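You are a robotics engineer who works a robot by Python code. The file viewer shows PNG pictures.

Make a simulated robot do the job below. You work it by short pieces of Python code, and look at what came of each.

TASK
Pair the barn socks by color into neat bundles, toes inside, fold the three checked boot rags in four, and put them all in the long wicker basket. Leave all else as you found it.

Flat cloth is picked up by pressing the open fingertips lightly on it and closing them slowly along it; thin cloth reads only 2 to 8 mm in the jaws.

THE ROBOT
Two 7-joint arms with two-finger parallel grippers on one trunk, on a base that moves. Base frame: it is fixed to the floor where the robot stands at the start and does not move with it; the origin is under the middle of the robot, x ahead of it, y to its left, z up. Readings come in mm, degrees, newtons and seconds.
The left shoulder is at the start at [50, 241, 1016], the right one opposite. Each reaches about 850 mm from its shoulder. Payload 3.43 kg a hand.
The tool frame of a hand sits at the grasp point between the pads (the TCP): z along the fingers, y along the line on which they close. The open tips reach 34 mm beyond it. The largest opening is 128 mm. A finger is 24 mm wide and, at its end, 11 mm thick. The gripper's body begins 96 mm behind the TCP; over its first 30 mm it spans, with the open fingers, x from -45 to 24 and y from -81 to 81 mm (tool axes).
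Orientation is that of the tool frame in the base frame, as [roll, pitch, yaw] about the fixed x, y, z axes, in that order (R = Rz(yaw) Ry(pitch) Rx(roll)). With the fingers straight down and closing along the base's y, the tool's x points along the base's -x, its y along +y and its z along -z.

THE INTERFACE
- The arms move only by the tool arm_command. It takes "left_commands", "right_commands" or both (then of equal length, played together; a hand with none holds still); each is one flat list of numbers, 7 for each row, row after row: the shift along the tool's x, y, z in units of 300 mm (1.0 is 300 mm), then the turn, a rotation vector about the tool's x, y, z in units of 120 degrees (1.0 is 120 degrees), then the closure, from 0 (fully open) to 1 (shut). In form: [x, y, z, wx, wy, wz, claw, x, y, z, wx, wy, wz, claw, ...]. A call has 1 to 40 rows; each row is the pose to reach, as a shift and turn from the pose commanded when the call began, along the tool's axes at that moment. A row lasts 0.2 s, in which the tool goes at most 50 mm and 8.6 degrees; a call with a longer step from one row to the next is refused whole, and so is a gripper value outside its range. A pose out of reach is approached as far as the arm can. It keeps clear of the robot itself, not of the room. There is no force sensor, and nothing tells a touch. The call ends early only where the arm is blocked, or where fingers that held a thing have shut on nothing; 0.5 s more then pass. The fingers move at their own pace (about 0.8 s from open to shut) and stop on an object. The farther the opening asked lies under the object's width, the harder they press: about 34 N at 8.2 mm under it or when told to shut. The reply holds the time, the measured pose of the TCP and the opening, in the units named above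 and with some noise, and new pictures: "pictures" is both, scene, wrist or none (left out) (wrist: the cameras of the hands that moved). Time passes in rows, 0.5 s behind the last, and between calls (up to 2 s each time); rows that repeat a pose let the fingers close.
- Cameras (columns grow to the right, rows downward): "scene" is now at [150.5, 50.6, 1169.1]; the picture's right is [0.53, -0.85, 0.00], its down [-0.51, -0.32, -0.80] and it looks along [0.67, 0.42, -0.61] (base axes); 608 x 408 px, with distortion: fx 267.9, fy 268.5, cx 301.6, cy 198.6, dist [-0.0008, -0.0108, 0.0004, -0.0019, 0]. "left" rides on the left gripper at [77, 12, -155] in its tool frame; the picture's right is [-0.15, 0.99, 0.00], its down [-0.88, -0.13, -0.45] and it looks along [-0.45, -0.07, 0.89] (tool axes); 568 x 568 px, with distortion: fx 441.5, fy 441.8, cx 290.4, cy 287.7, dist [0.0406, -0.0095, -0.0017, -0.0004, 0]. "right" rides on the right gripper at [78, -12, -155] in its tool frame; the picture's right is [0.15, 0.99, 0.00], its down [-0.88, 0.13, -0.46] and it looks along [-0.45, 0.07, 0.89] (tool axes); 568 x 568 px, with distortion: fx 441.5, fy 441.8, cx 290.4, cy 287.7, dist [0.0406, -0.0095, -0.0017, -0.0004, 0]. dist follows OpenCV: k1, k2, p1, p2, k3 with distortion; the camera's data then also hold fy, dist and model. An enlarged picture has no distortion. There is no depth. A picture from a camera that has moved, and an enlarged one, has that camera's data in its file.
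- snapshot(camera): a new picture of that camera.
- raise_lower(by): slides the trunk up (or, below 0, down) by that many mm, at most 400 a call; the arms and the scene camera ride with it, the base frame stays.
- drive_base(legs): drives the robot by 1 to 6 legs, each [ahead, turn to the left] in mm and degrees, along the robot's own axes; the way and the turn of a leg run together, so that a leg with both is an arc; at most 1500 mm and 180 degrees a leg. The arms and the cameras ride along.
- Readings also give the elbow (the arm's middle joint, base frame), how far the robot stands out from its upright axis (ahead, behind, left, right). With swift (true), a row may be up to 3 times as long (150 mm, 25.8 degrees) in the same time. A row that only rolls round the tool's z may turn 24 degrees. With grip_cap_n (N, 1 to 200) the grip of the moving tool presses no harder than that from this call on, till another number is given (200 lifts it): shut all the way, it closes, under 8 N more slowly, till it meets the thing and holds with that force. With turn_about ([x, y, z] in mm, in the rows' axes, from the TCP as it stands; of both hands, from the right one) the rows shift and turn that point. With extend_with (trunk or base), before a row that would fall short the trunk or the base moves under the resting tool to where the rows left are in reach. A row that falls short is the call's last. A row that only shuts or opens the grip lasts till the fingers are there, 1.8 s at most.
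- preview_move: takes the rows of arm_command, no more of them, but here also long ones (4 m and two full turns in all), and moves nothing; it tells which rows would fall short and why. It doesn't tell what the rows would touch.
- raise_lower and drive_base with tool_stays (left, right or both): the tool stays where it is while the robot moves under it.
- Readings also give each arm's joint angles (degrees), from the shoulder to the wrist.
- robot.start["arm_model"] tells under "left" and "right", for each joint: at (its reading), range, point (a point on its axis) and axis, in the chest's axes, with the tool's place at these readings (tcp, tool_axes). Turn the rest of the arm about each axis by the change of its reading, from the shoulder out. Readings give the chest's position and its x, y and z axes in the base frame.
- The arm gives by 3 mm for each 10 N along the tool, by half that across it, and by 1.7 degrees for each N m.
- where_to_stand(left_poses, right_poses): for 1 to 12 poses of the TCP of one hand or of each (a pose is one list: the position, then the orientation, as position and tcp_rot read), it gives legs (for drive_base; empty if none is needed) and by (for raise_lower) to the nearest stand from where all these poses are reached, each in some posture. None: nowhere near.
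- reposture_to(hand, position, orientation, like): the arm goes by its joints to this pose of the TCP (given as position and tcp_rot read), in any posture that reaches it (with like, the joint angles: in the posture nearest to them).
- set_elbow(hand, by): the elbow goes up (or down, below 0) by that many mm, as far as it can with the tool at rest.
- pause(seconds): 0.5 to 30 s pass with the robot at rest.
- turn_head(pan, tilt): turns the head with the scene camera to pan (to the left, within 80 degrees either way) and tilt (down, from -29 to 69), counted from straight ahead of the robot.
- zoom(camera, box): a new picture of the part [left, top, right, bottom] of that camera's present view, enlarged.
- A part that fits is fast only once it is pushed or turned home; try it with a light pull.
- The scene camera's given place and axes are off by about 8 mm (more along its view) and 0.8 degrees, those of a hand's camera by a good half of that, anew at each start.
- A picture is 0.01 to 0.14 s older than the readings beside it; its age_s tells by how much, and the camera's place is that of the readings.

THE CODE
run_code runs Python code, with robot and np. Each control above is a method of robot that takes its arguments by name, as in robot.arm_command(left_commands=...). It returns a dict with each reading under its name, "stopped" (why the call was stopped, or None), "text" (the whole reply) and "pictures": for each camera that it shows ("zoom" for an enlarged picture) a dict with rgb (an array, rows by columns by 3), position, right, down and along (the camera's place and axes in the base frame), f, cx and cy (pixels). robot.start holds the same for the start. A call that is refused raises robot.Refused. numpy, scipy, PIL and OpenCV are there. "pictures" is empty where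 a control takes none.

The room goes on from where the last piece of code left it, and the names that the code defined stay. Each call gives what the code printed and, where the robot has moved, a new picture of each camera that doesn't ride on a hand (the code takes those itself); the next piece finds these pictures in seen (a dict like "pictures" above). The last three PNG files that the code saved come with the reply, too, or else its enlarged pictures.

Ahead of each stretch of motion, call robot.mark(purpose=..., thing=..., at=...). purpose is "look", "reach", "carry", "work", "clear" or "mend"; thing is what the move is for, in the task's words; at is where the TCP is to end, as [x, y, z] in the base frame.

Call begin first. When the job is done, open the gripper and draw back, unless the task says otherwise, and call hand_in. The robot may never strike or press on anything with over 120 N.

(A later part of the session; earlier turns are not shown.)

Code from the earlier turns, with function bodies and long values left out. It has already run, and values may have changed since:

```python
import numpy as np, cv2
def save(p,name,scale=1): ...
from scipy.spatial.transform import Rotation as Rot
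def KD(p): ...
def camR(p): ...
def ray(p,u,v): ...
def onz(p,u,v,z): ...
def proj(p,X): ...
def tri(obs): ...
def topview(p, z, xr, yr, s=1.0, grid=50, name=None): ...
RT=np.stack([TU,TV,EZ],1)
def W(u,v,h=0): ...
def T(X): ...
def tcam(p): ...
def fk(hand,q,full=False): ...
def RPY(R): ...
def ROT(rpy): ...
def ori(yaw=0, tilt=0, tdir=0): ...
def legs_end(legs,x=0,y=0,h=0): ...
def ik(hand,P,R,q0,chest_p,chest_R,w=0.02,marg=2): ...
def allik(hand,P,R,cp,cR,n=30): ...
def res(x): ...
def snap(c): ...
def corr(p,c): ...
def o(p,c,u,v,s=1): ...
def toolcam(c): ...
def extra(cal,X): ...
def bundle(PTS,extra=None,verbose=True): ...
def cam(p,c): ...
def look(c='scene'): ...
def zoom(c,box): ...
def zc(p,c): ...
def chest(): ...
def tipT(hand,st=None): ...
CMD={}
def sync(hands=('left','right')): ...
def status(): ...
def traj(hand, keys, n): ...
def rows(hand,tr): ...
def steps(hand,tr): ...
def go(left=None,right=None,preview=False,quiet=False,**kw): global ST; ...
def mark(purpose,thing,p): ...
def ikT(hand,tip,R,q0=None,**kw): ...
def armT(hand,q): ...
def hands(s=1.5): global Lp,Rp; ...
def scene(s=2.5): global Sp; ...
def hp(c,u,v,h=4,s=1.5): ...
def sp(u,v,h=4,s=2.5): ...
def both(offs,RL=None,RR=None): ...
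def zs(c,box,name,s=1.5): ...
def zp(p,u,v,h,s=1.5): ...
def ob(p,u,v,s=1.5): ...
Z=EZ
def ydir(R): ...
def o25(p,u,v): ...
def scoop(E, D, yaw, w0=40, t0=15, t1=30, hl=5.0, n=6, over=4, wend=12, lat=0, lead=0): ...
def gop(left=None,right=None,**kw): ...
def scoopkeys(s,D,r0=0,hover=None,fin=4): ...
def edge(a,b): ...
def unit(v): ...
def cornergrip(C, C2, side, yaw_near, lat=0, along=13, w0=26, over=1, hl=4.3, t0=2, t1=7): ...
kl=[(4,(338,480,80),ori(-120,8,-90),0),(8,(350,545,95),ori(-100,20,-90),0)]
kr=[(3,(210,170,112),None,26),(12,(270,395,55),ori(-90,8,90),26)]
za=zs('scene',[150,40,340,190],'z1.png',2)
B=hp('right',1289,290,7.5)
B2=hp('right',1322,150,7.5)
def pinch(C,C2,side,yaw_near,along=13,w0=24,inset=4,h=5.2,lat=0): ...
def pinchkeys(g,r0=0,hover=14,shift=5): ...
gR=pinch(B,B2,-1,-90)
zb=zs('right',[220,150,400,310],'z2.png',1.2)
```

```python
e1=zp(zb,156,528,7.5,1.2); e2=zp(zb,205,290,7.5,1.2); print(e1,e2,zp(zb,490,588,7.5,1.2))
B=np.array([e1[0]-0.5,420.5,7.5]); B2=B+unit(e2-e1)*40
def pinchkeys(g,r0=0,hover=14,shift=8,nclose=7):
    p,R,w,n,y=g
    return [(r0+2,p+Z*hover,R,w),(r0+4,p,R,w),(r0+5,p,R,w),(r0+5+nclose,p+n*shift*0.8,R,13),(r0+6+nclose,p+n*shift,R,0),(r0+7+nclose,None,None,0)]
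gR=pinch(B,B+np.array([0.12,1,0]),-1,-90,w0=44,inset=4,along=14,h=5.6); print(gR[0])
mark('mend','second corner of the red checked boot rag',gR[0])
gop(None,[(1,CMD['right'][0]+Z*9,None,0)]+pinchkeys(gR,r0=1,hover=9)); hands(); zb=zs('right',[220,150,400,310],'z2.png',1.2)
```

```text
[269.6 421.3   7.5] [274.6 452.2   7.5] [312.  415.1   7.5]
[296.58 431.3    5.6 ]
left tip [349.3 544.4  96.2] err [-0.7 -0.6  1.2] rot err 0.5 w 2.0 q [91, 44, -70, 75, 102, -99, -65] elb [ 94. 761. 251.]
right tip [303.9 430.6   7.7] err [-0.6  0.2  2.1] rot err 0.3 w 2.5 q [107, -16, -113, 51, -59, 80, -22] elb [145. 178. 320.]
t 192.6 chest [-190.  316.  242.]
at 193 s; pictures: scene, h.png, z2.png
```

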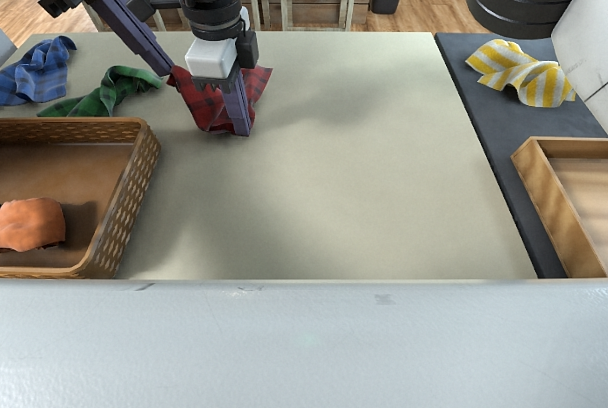

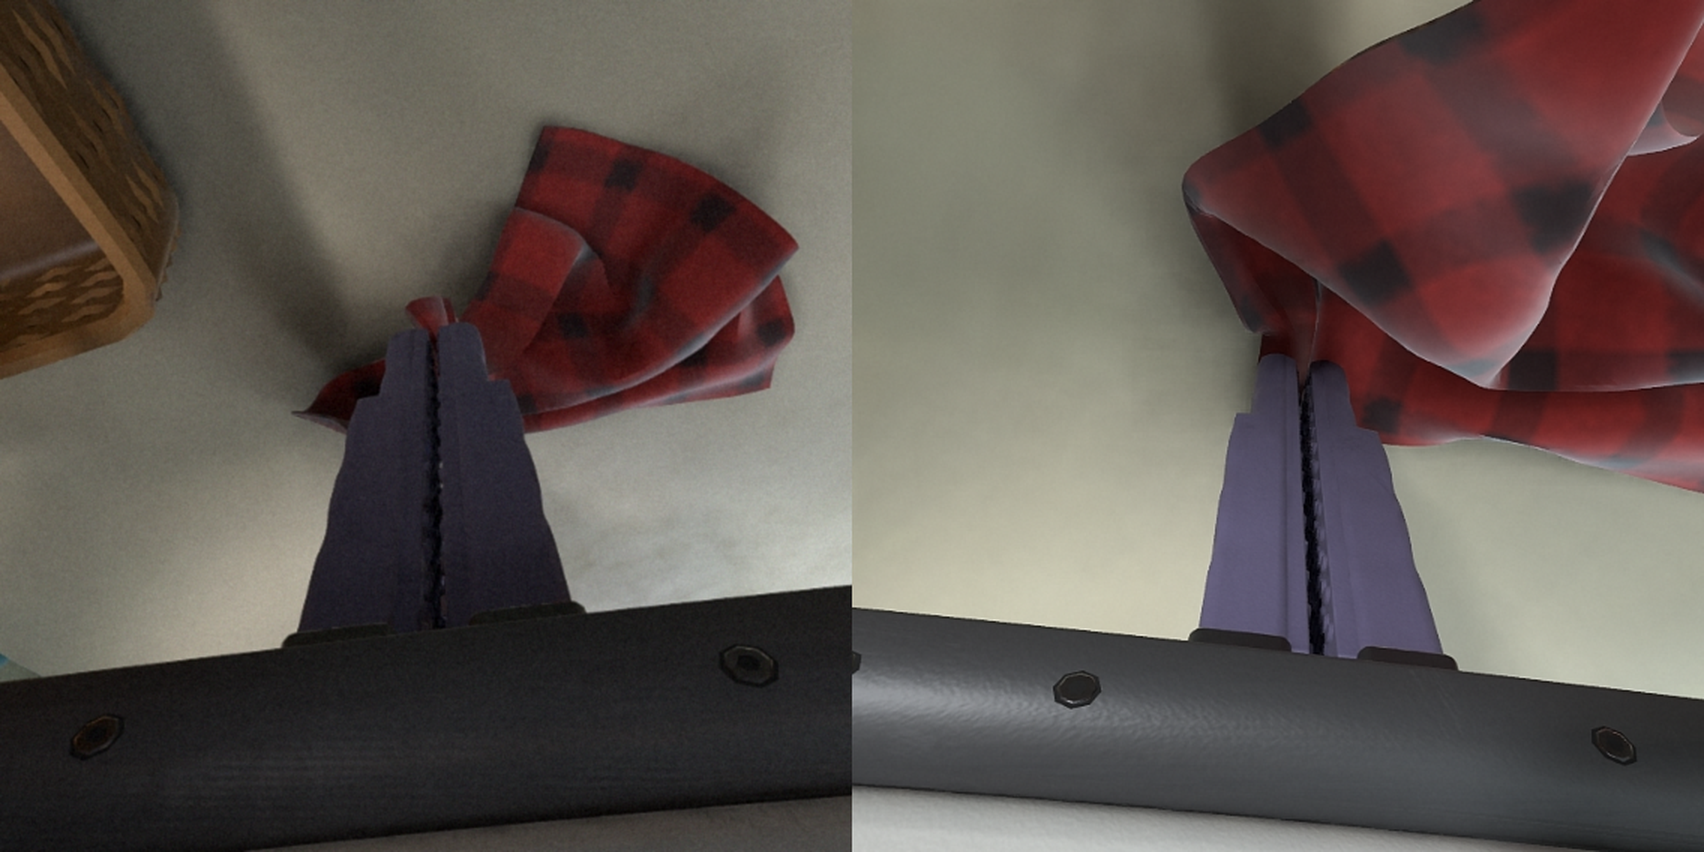

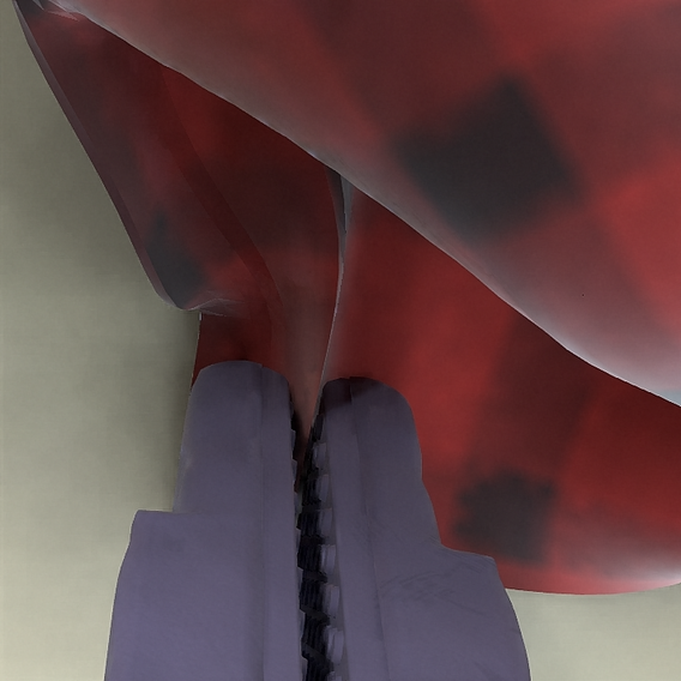

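```python
def ori2(yaw,lat=0,fwd=0):
    # lat: fingers lean toward direction yaw (about the closing line); fwd: then toward +u
    return RT@Rot.from_rotvec([0,-np.radians(fwd),0]).as_matrix()@RT.T@ori(yaw,lat,yaw)
kl=[(5,(335,535,150),ori2(-95,18,6),0),(10,(270,480,225),ori2(-90,16,14),0),(14,(215,440,250),ori2(-90,15,18),0)]
kr=[(2,(303,425,35),None,0),(5,(305,390,125),ori2(-94,0,6),0),(10,(262,315,222),ori2(-90,0,14),0),(14,(215,265,250),ori2(-90,0,18),0)]
mark('work','spread the red checked boot rag',kl[-1][1])
gop(kl,kr); hands(); Sp=look('scene'); save(Sp,'s.png',2.2)
```

```text
left tip [213.7 438.3 249.6] err [-1.3 -1.7 -0.4] rot err 0.4 w 2.0 q [110, 42, -62, 111, 108, -102, -16] elb [ 80. 754. 335.]
right tip [215.  265.  249.4] err [-0.   0.  -0.6] rot err 0.2 w 2.3 q [144, 22, -102, 100, -57, 87, -16] elb [ 39. -21. 479.]
t 195.9 chest [-190.  317.  243.]
at 197 s; pictures: scene, h.png, s.png
```

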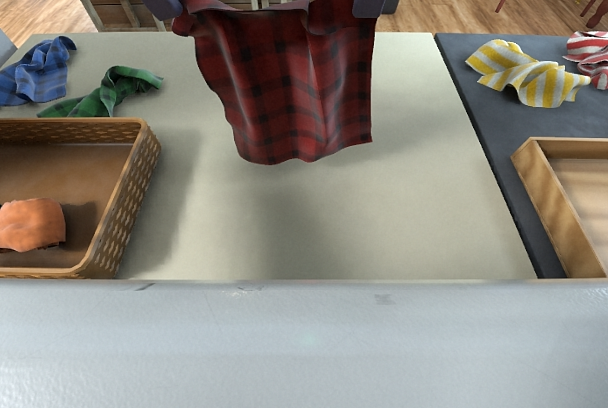

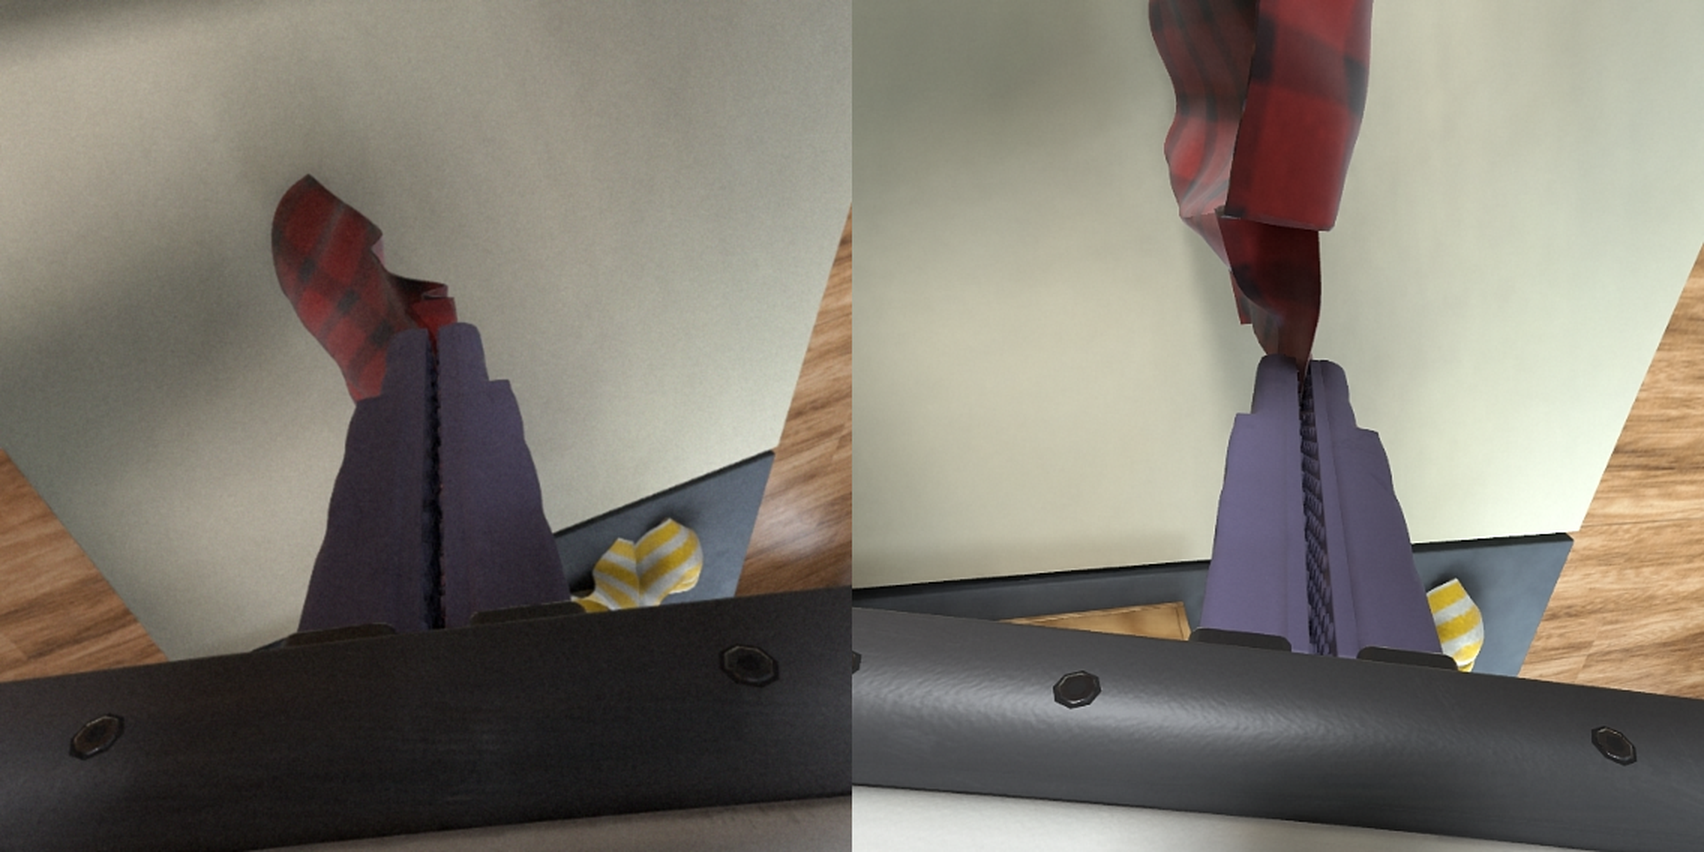

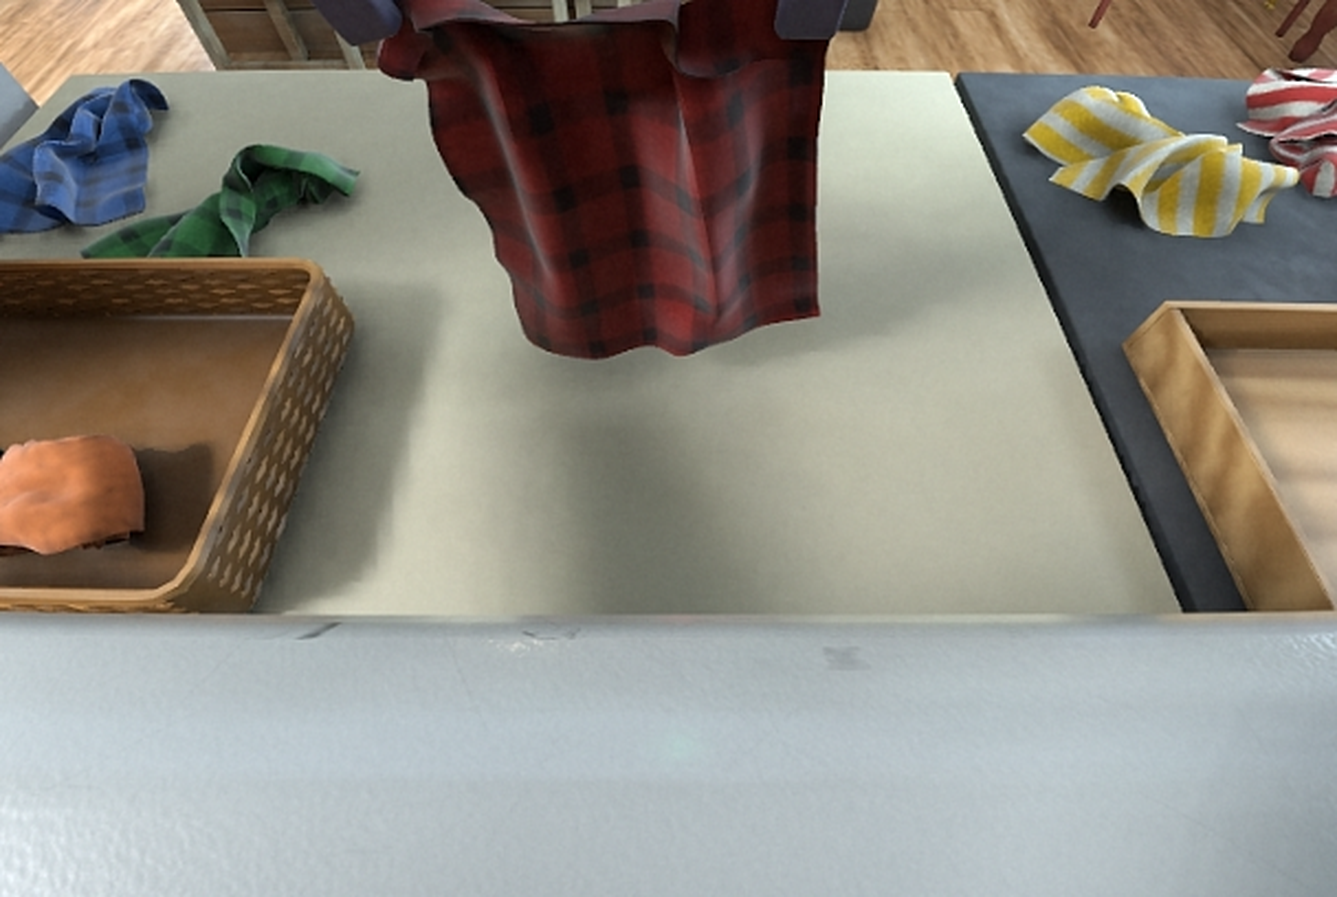

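```python
status()
scene()
```

```text
left tip [213.7 438.3 249.6] err [-1.3 -1.7 -0.4] rot err 0.4 w 2.0 q [110, 42, -62, 111, 108, -102, -16] elb [ 80. 754. 335.]
right tip [215.  265.  249.4] err [-0.   0.  -0.6] rot err 0.2 w 2.3 q [144, 22, -102, 100, -57, 87, -16] elb [ 39. -21. 479.]
t 195.9 chest [-190.  317.  243.]
at 199 s; pictures: s.png
```

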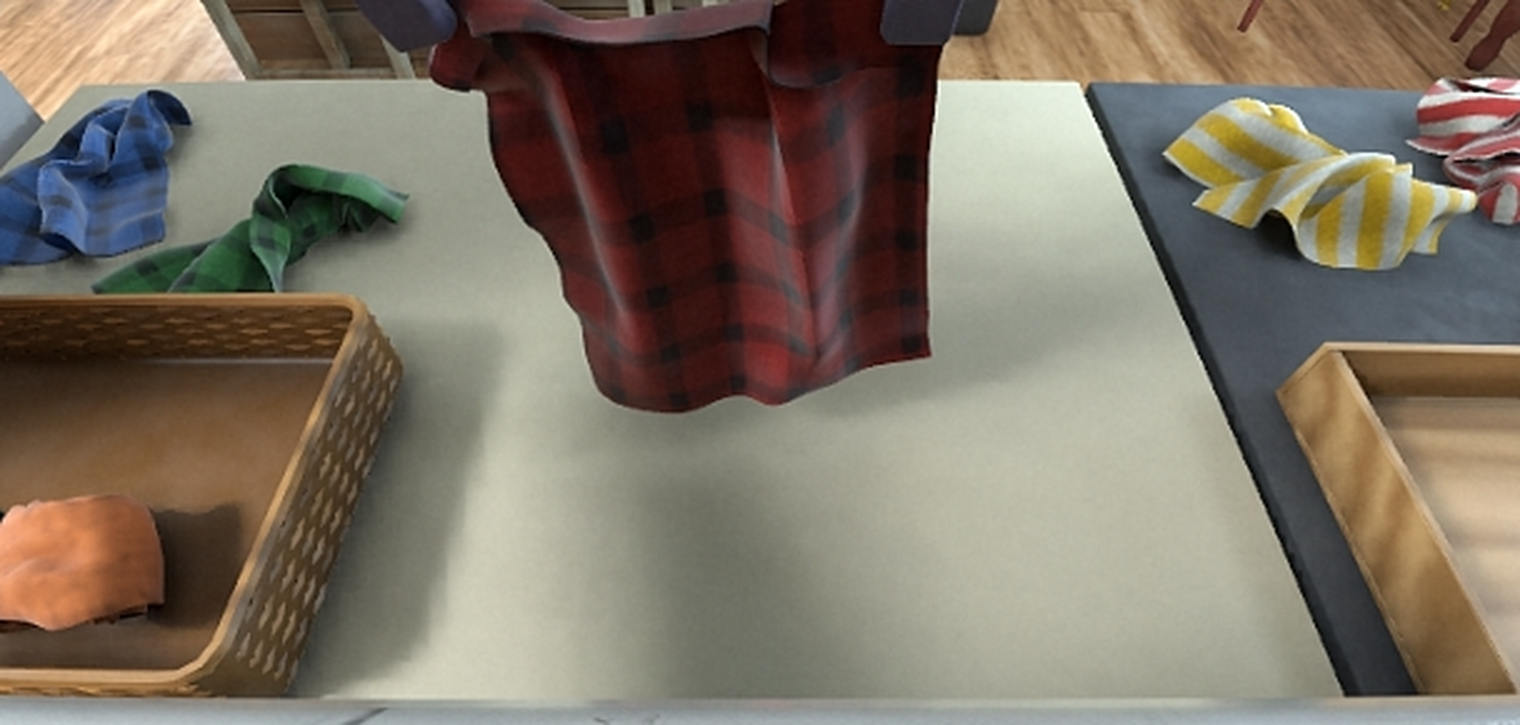

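```python
hands()
print(sp(930,357,10),sp(600,395,10),sp(660,412,10))
```

```text
[272.3 199.   10. ] [237.1 427.   10. ] [222.8 385.2  10. ]
at 200 s; pictures: h.png
```

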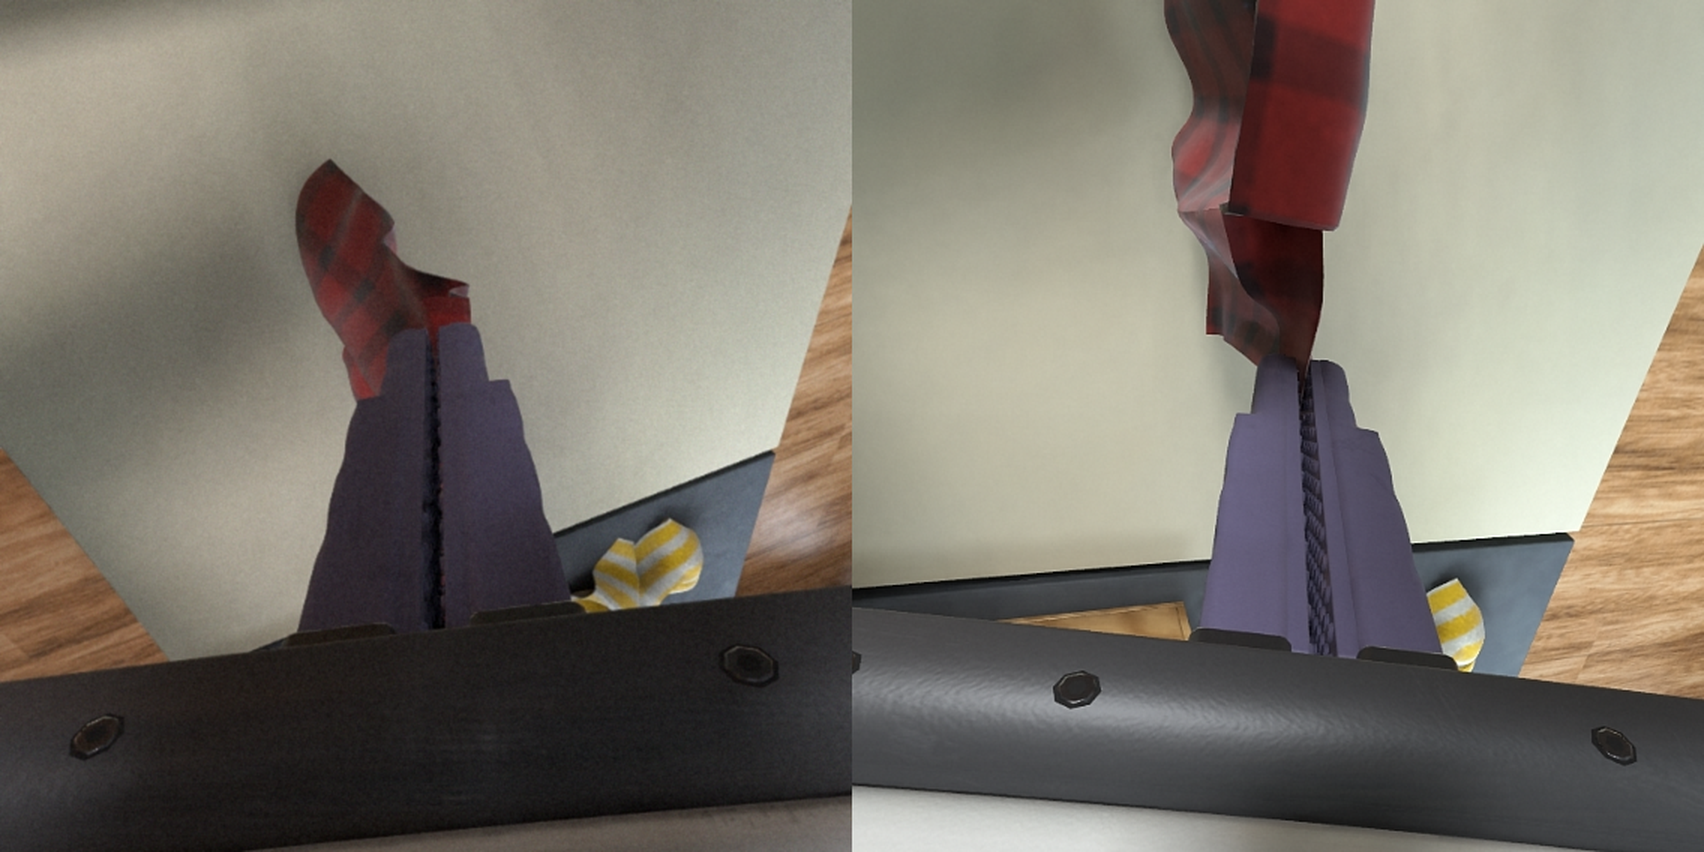

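```python
mark('carry','red checked boot rag',(120,446,250))
gop([(6,(120,446,250),ori2(-90,15,15),0),(8,None,None,0)],[(6,(120,258,250),ori2(-90,0,15),0),(8,None,None,0)])
hands(); Sp=look('scene'); save(Sp,'s.png',2)
```

```text
Traceback (most recent call last):
  File "code87", line 2, in <module>
    gop([(6,(120,446,250),ori2(-90,15,15),0),(8,None,None,0)],[(6,(120,258,250),ori2(-90,0,15),0),(8,None,None,0)])
    ~~~^^^^^^^^^^^^^^^^^^^^^^^^^^^^^^^^^^^^^^^^^^^^^^^^^^^^^^^^^^^^^^^^^^^^^^^^^^^^^^^^^^^^^^^^^^^^^^^^^^^^^^^^^^^^
  File "code59", line 8, in gop
    if 'every row is in reach' not in r['text']: raise RuntimeError(r['text'])
                                                 ^^^^^^^^^^^^^^^^^^^^^^^^^^^^^
RuntimeError: right hand would fall short: row 4, 5, 6, 7, 8 (row 4: the arm would meet the robot's body; short by 9.0 mm and 0.0 degrees; the last pose is in reach with the trunk moved by 100.0 mm; with extend_with the robot looks for a place from which the rows are in reach)
at 200 s; pictures: scene
```

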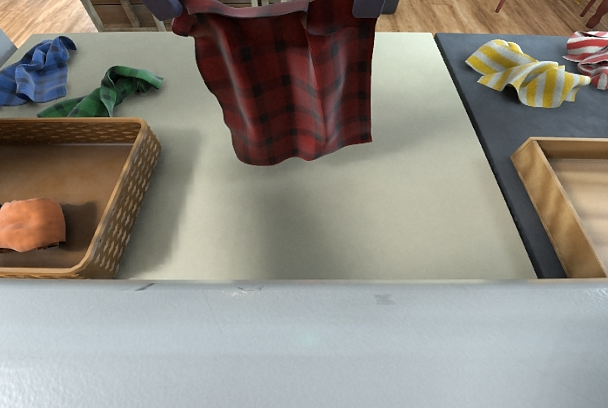

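```python
mark('work','red checked boot rag',(425,446,55))
path=[(3,225,235),(6,270,185),(9,335,125),(12,395,75),(14,425,55)]
L=[(r,(u,446,h),ori2(-90,15,18),0) for r,u,h in path]; Rr=[(r,(u,258,h),ori2(-90,0,18),0) for r,u,h in path]
gop(L,Rr)
hands(); scene()
```

```text
left tip [424.5 445.7  54.9] err [-0.5 -0.3 -0.1] rot err 0.4 w 2.0 q [88, 33, -76, 81, 84, -80, -46] elb [127. 714. 238.]
right tip [425.2 258.3  54.6] err [ 0.2  0.3 -0.4] rot err 0.2 w 2.3 q [114, 11, -117, 72, -75, 68, -34] elb [146.  34. 360.]
t 203.2 chest [-190.  316.  242.]
at 203 s; pictures: scene, h.png, s.png
```

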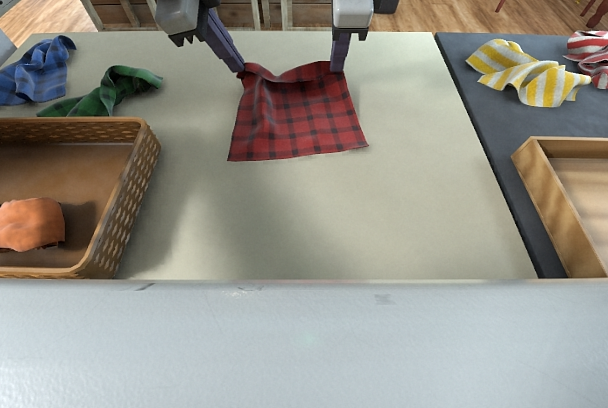

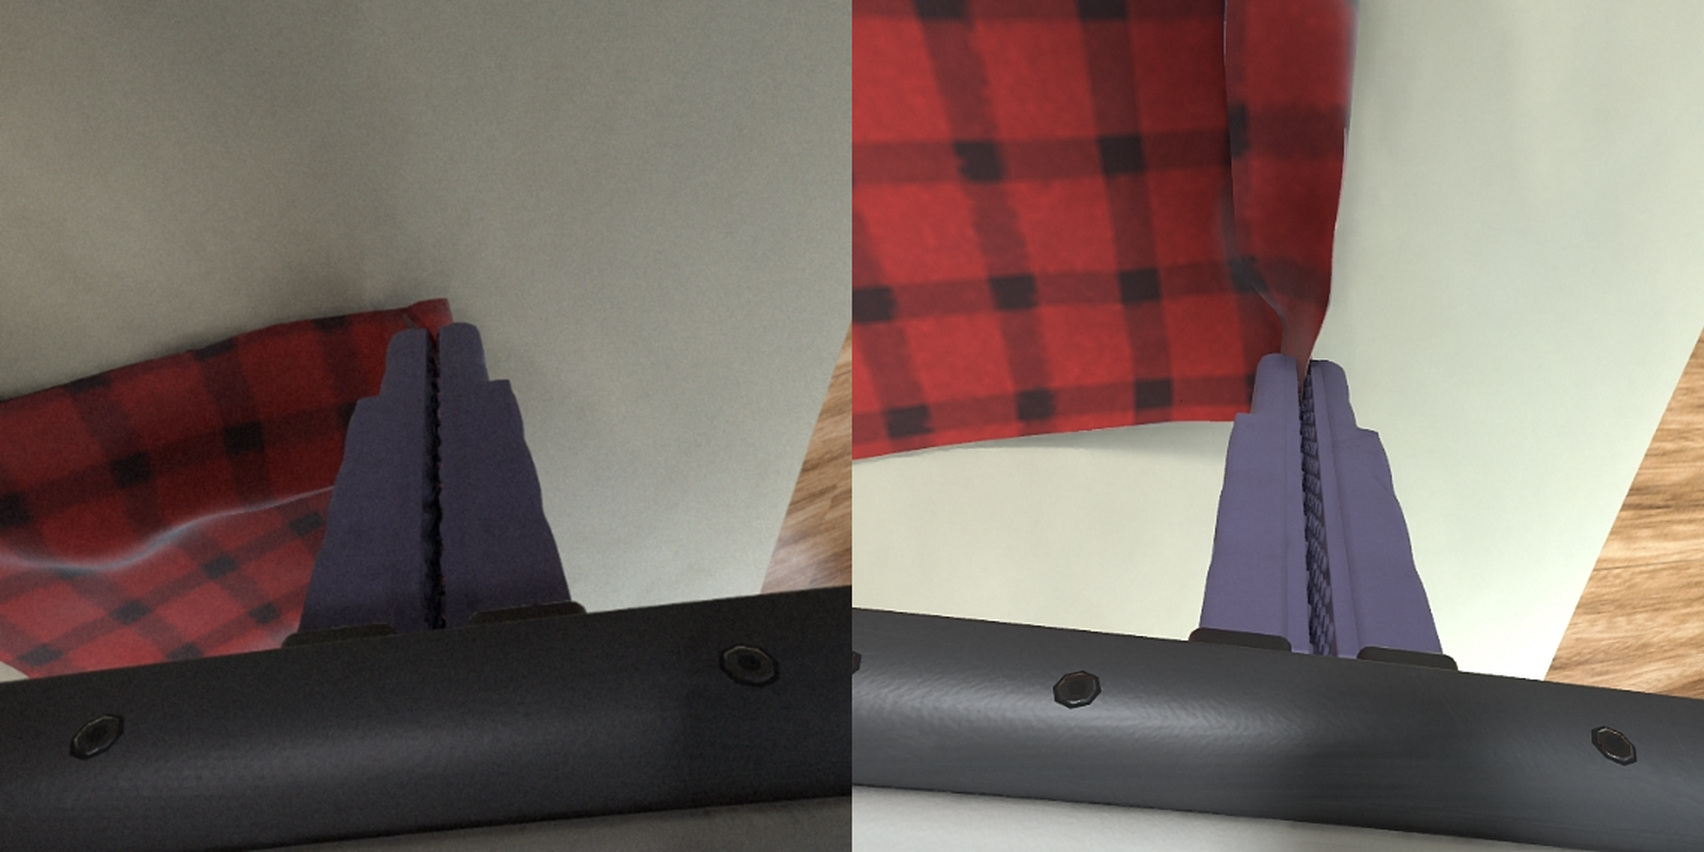

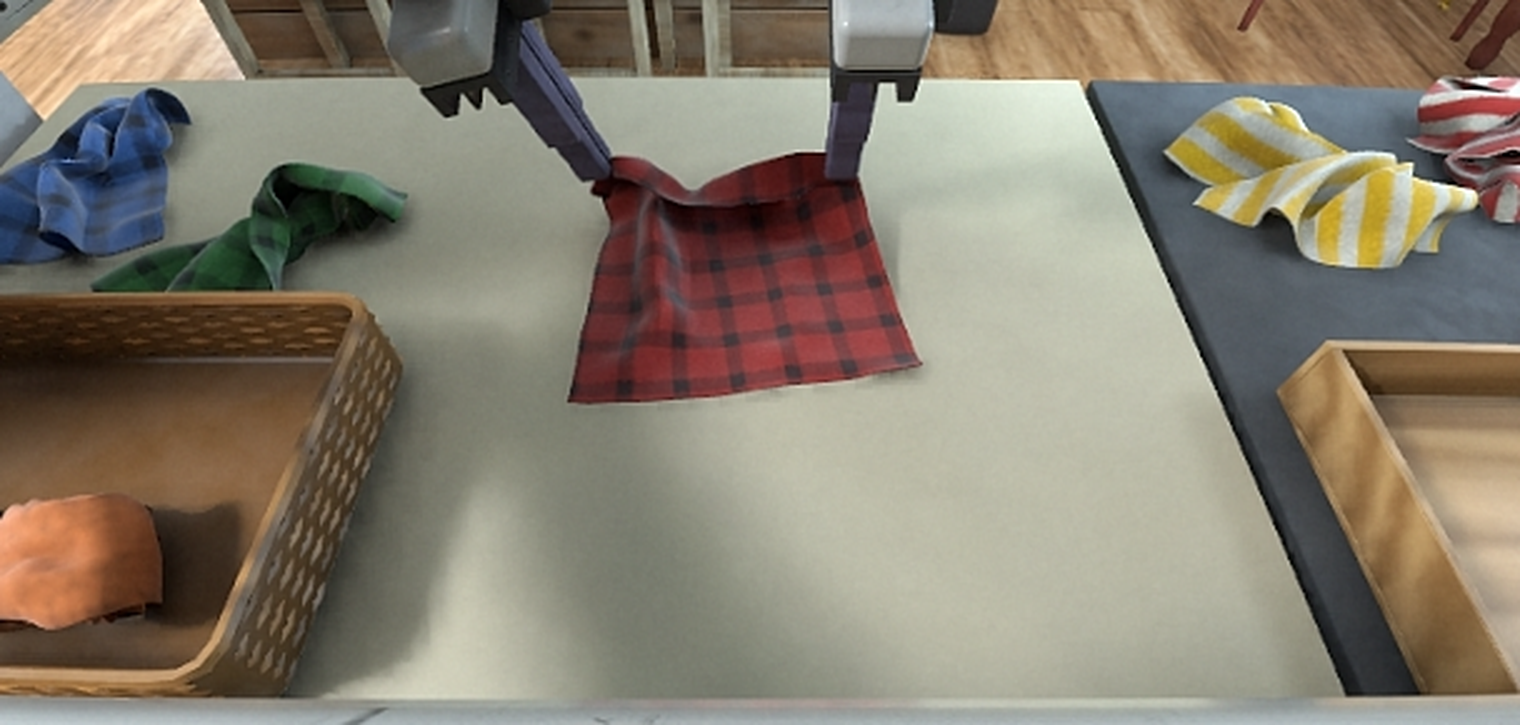

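```python
z1=zs('scene',[205,40,385,175],'z.png',2)
print(z1['rgb'].shape)
print(sp(568,402,7),sp(922,366,7))
```

```text
(410, 608, 3)
[232.4 448.4   7. ] [265.5 205.1   7. ]
at 203 s; pictures: z.png
```

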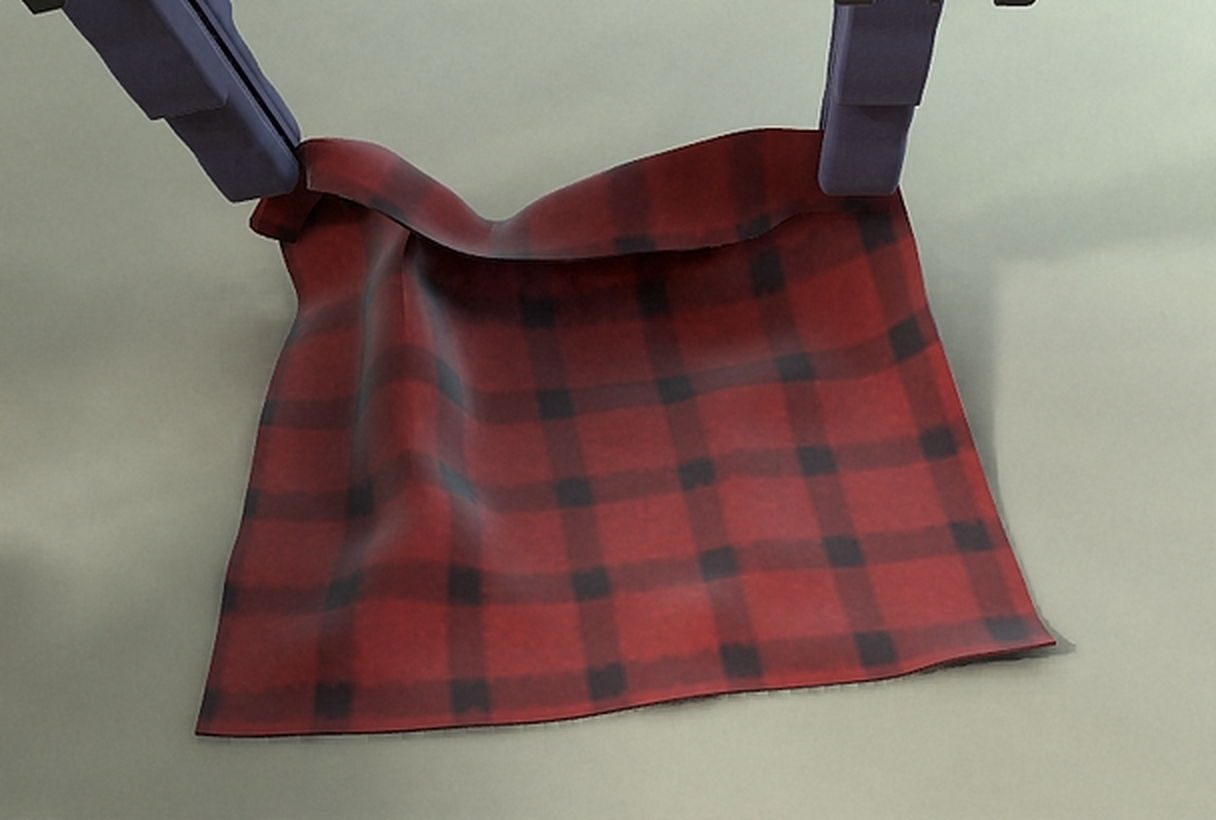

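```python
mark('work','red checked boot rag',(455,462,50))
gop([(4,(455,462,50),ori2(-85,15,18),0)],[(4,(430,257,50),ori2(-85,0,18),0)])
z1=zs('scene',[205,40,385,175],'z.png',2)
```

```text
left tip [455.  461.2  49.9] err [ 0.  -0.8 -0.1] rot err 0.3 w 2.0 q [88, 32, -77, 73, 84, -77, -47] elb [131. 706. 239.]
right tip [430.2 256.6  49.5] err [ 0.2 -0.4 -0.5] rot err 0.3 w 2.3 q [113, 11, -117, 70, -76, 68, -39] elb [148.  36. 355.]
t 204.7 chest [-190.  316.  242.]
at 205 s; pictures: scene, z.png
```

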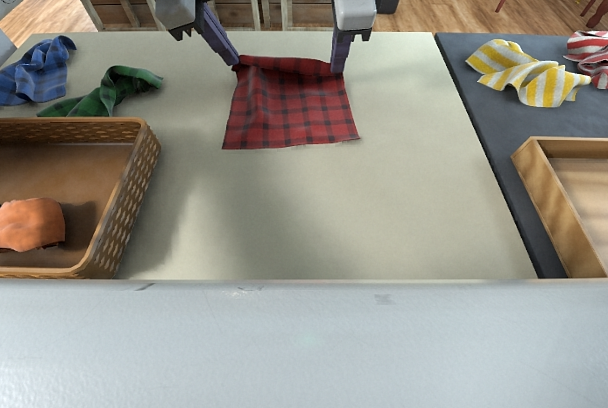

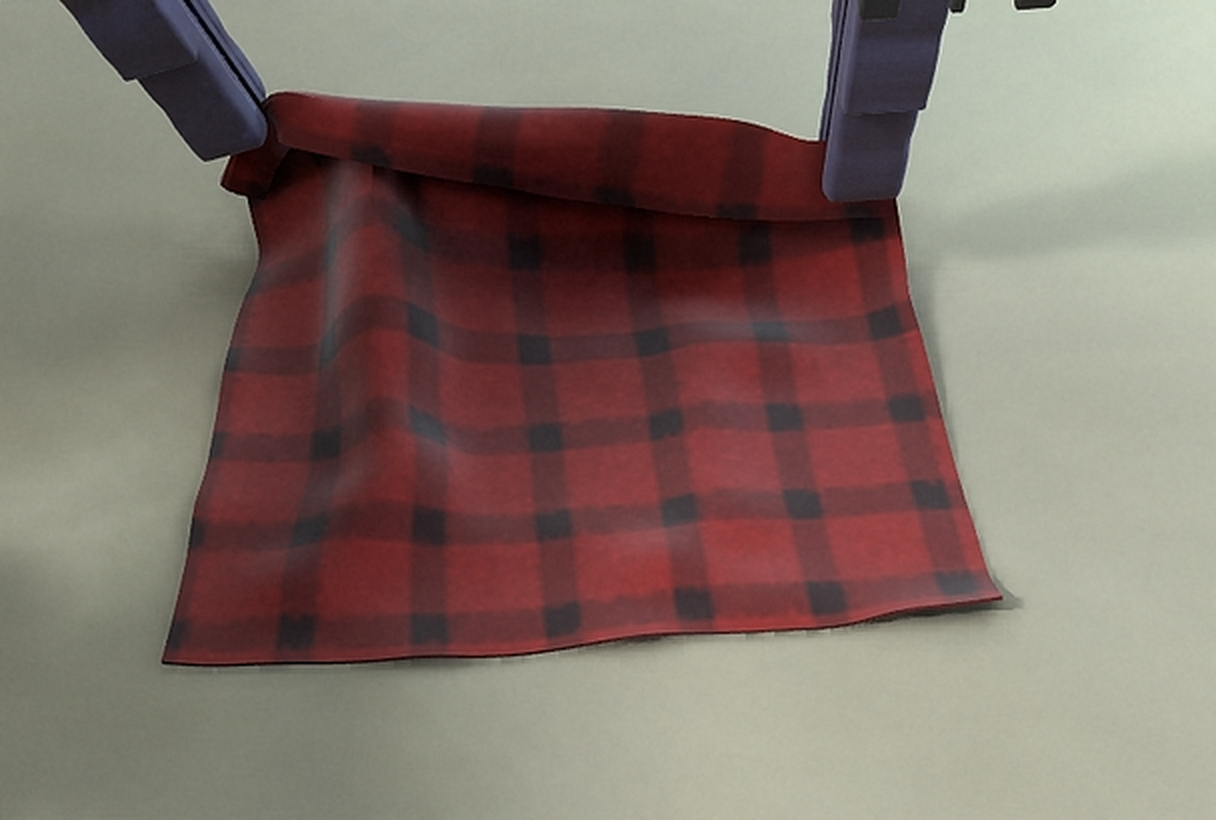

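```python
C=zp(z1,162,662,7,2); D=zp(z1,1002,600,10,2); print(C,D,np.linalg.norm(C-D))
ev=unit(C-D); ev[2]=0; eu=np.array([ev[1],-ev[0],0]); yw=np.degrees(np.arctan2(eu[1],eu[0])); print(ev,eu,yw)
def PL(a,h): p=C+eu*a-ev*27; p[2]=h; return p
def PR(a,h): p=D+eu*a+ev*15; p[2]=h; return p
print(PL(0,0),PR(0,0),(CMD['left'][0]-C)@eu,(CMD['right'][0]-D)@eu,(CMD['left'][0]-C)@ev,(CMD['right'][0]-D)@ev)
mark('work','red checked boot rag',PL(50,45))
L=[(3,PL(150,92),ori2(-90+yw,15,14),0),(6,PL(100,88),ori2(-90+yw,15,8),0),(9,PL(50,45),ori2(-90+yw,15,4),0)]
Rr=[(3,PR(140,88),ori2(-90+yw,0,14),0),(6,PR(100,82),ori2(-90+yw,0,8),0),(9,PR(58,42),ori2(-90+yw,0,4),0)]
gop(L,Rr)
z1=zs('scene',[195,50,385,185],'z.png',2); hands()
```

```text
[258.3 461.8   7. ] [280.2 218.4  10. ] 244.40165711385836
[-0.09  1.    0.  ] [1.   0.09 0.  ] 5.141363517512676
[260.72 434.91   0.  ] [278.86 233.34   0.  ] 195.9265258756476 152.65637436152318 -17.427749662511864 25.020618833164292
left tip [309.8 438.3  44.9] err [-0.7 -1.1 -0.1] rot err 0.5 w 2.0 q [88, 39, -76, 97, 93, -88, -28] elb [109. 741. 237.]
right tip [336.3 237.8  41.7] err [-0.3 -0.7 -0.3] rot err 0.3 w 2.5 q [115, 17, -115, 82, -66, 76, -38] elb [138.   2. 363.]
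t 206.9 chest [-190.  316.  242.]
at 207 s; pictures: scene, z.png, h.png
```

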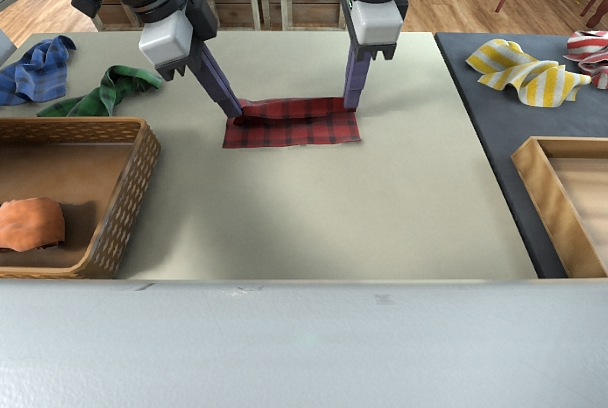

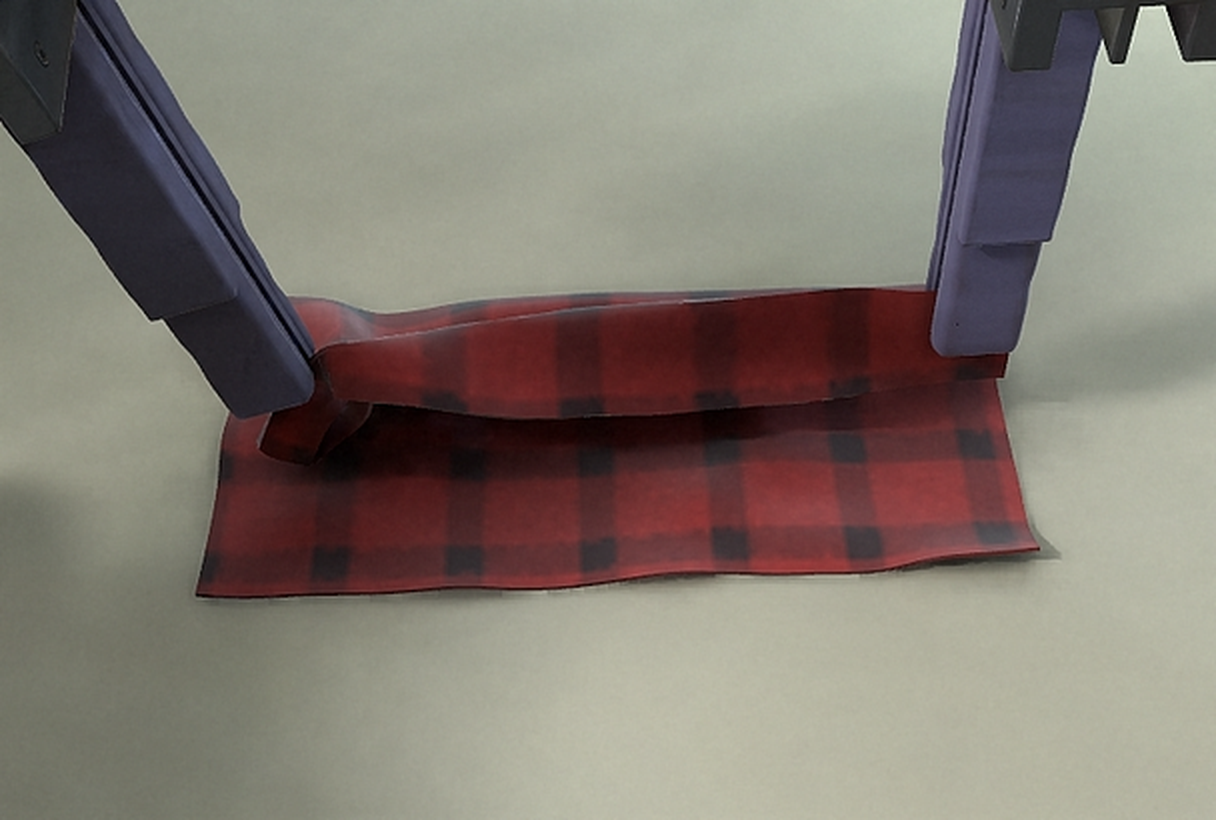

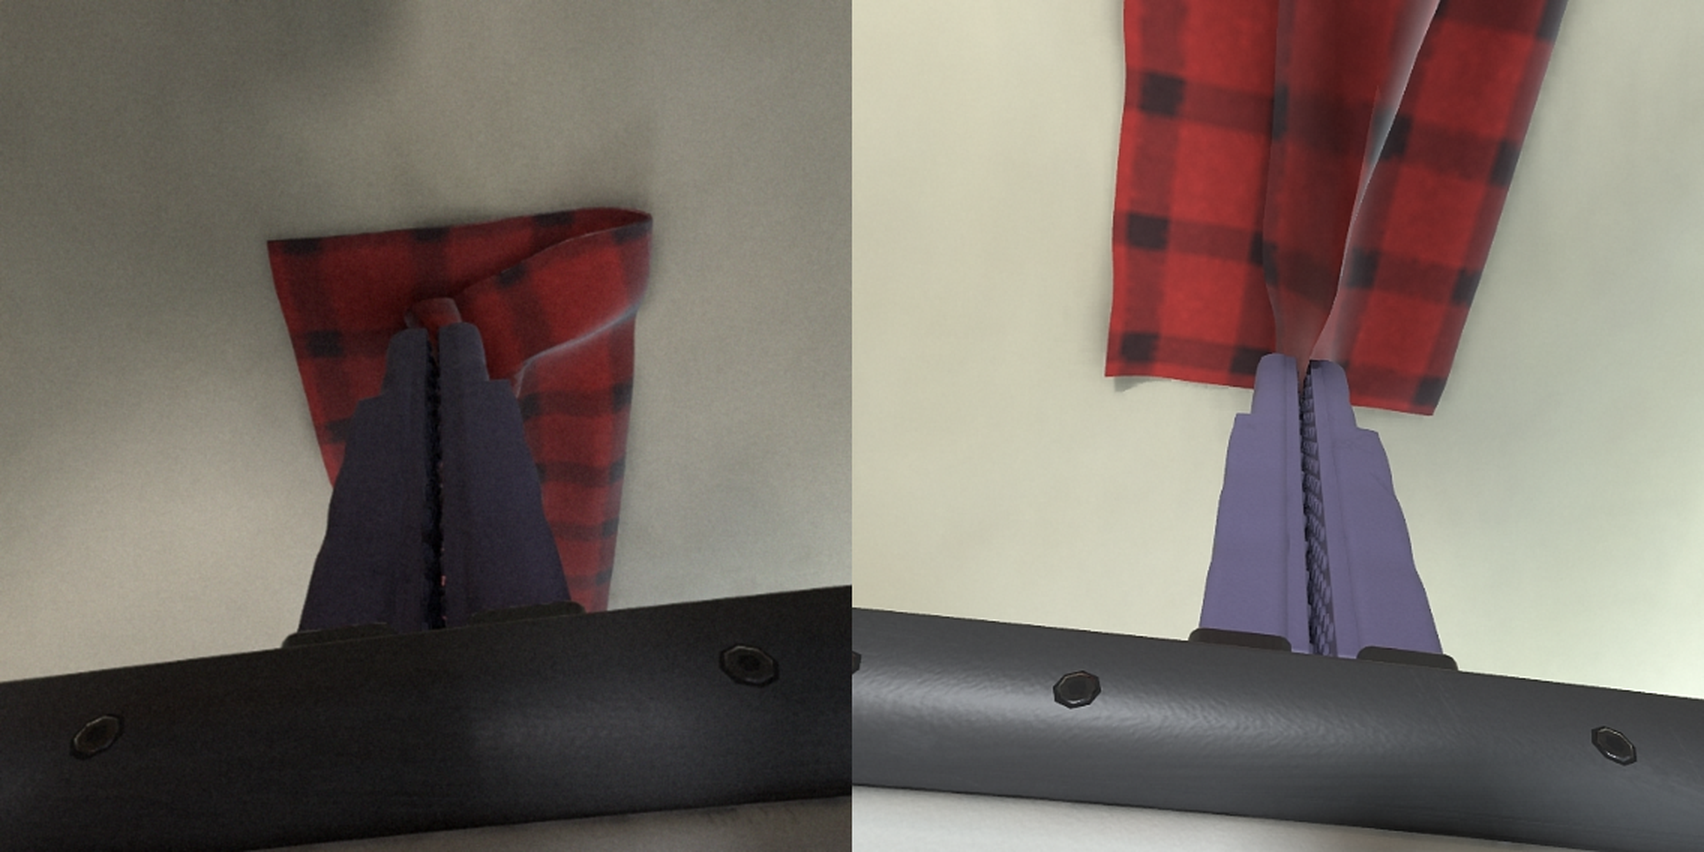

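```python
D1=hp('right',1105,376,11); F1=hp('right',1434,412,13); F2=hp('right',1555,40,13); D2=hp('right',1123,40,8)
C1=hp('left',267,241,7); F3=hp('left',652,216,13); F4=hp('left',610,600,13)
print(D1,F1,F2,D2,C1,F3,F4)
print((F1-D1)@eu,(F2-D2)@eu,(F3-C1)@eu, (F1-D1)@ev,(F3-C1)@ev)
z2=zs('left',[220,150,380,310],'z2.png',1.5)
```

```text
[275.  217.7  11. ] [392.4 228.3  13. ] [386.8 345.6  13. ] [269.5 317.9   8. ] [263.8 463.3   7. ] [380.1 462.6  13. ] [394.7 257.6  13. ]
117.87755787156249 119.31034841037481 115.76935277802693 0.0367455634400889 -11.119215680827073
at 207 s; pictures: z2.png
```

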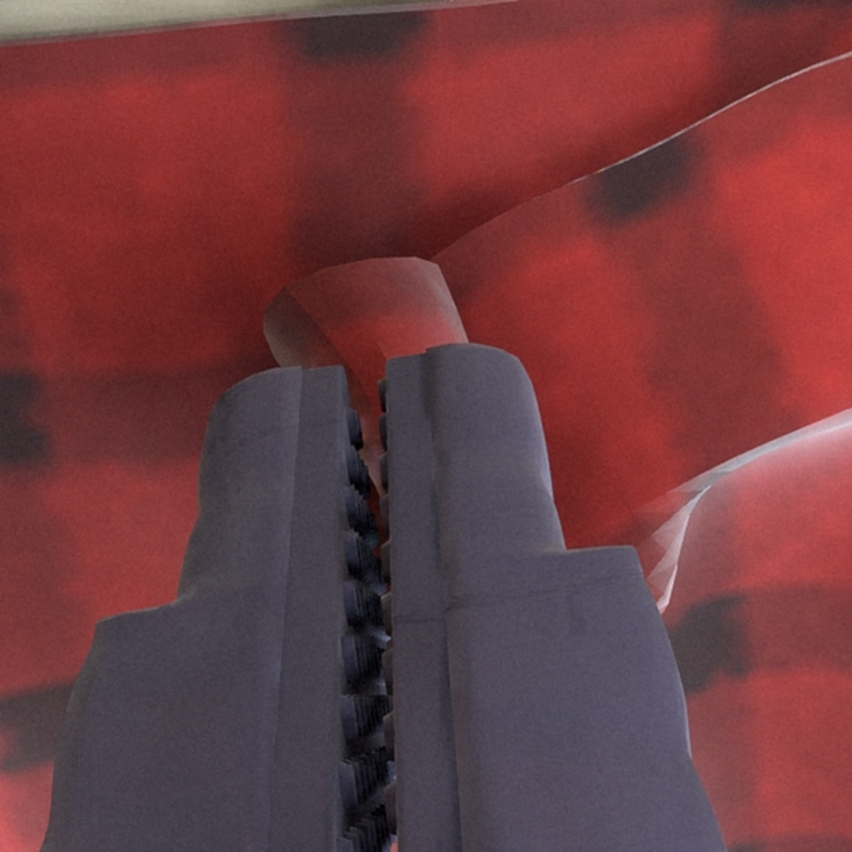

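```python
mark('work','red checked boot rag',PL(46,34))
L=[(2,PL(46,34)+ev*2,None,0),(5,PL(44,38)+ev*2,None,50),(8,PL(44,75)+ev*8,None,50)]
Rr=[(2,PR(54,27),None,0),(5,PR(52,31),None,50),(8,PR(52,70),None,50)]
gop(L,Rr)
z1=zs('scene',[195,50,385,185],'z.png',2); hands()
```

```text
left tip [303.7 445.8  75.9] err [-0.1 -1.   0.9] rot err 0.5 w 50.4 q [90, 40, -73, 98, 96, -91, -27] elb [106. 745. 249.]
right tip [330.7 237.5  70.3] err [ 0.  -0.5  0.3] rot err 0.2 w 50.4 q [118, 18, -113, 82, -65, 79, -38] elb [132.  -0. 374.]
t 209.0 chest [-190.  316.  242.]
at 209 s; pictures: scene, z.png, h.png
```

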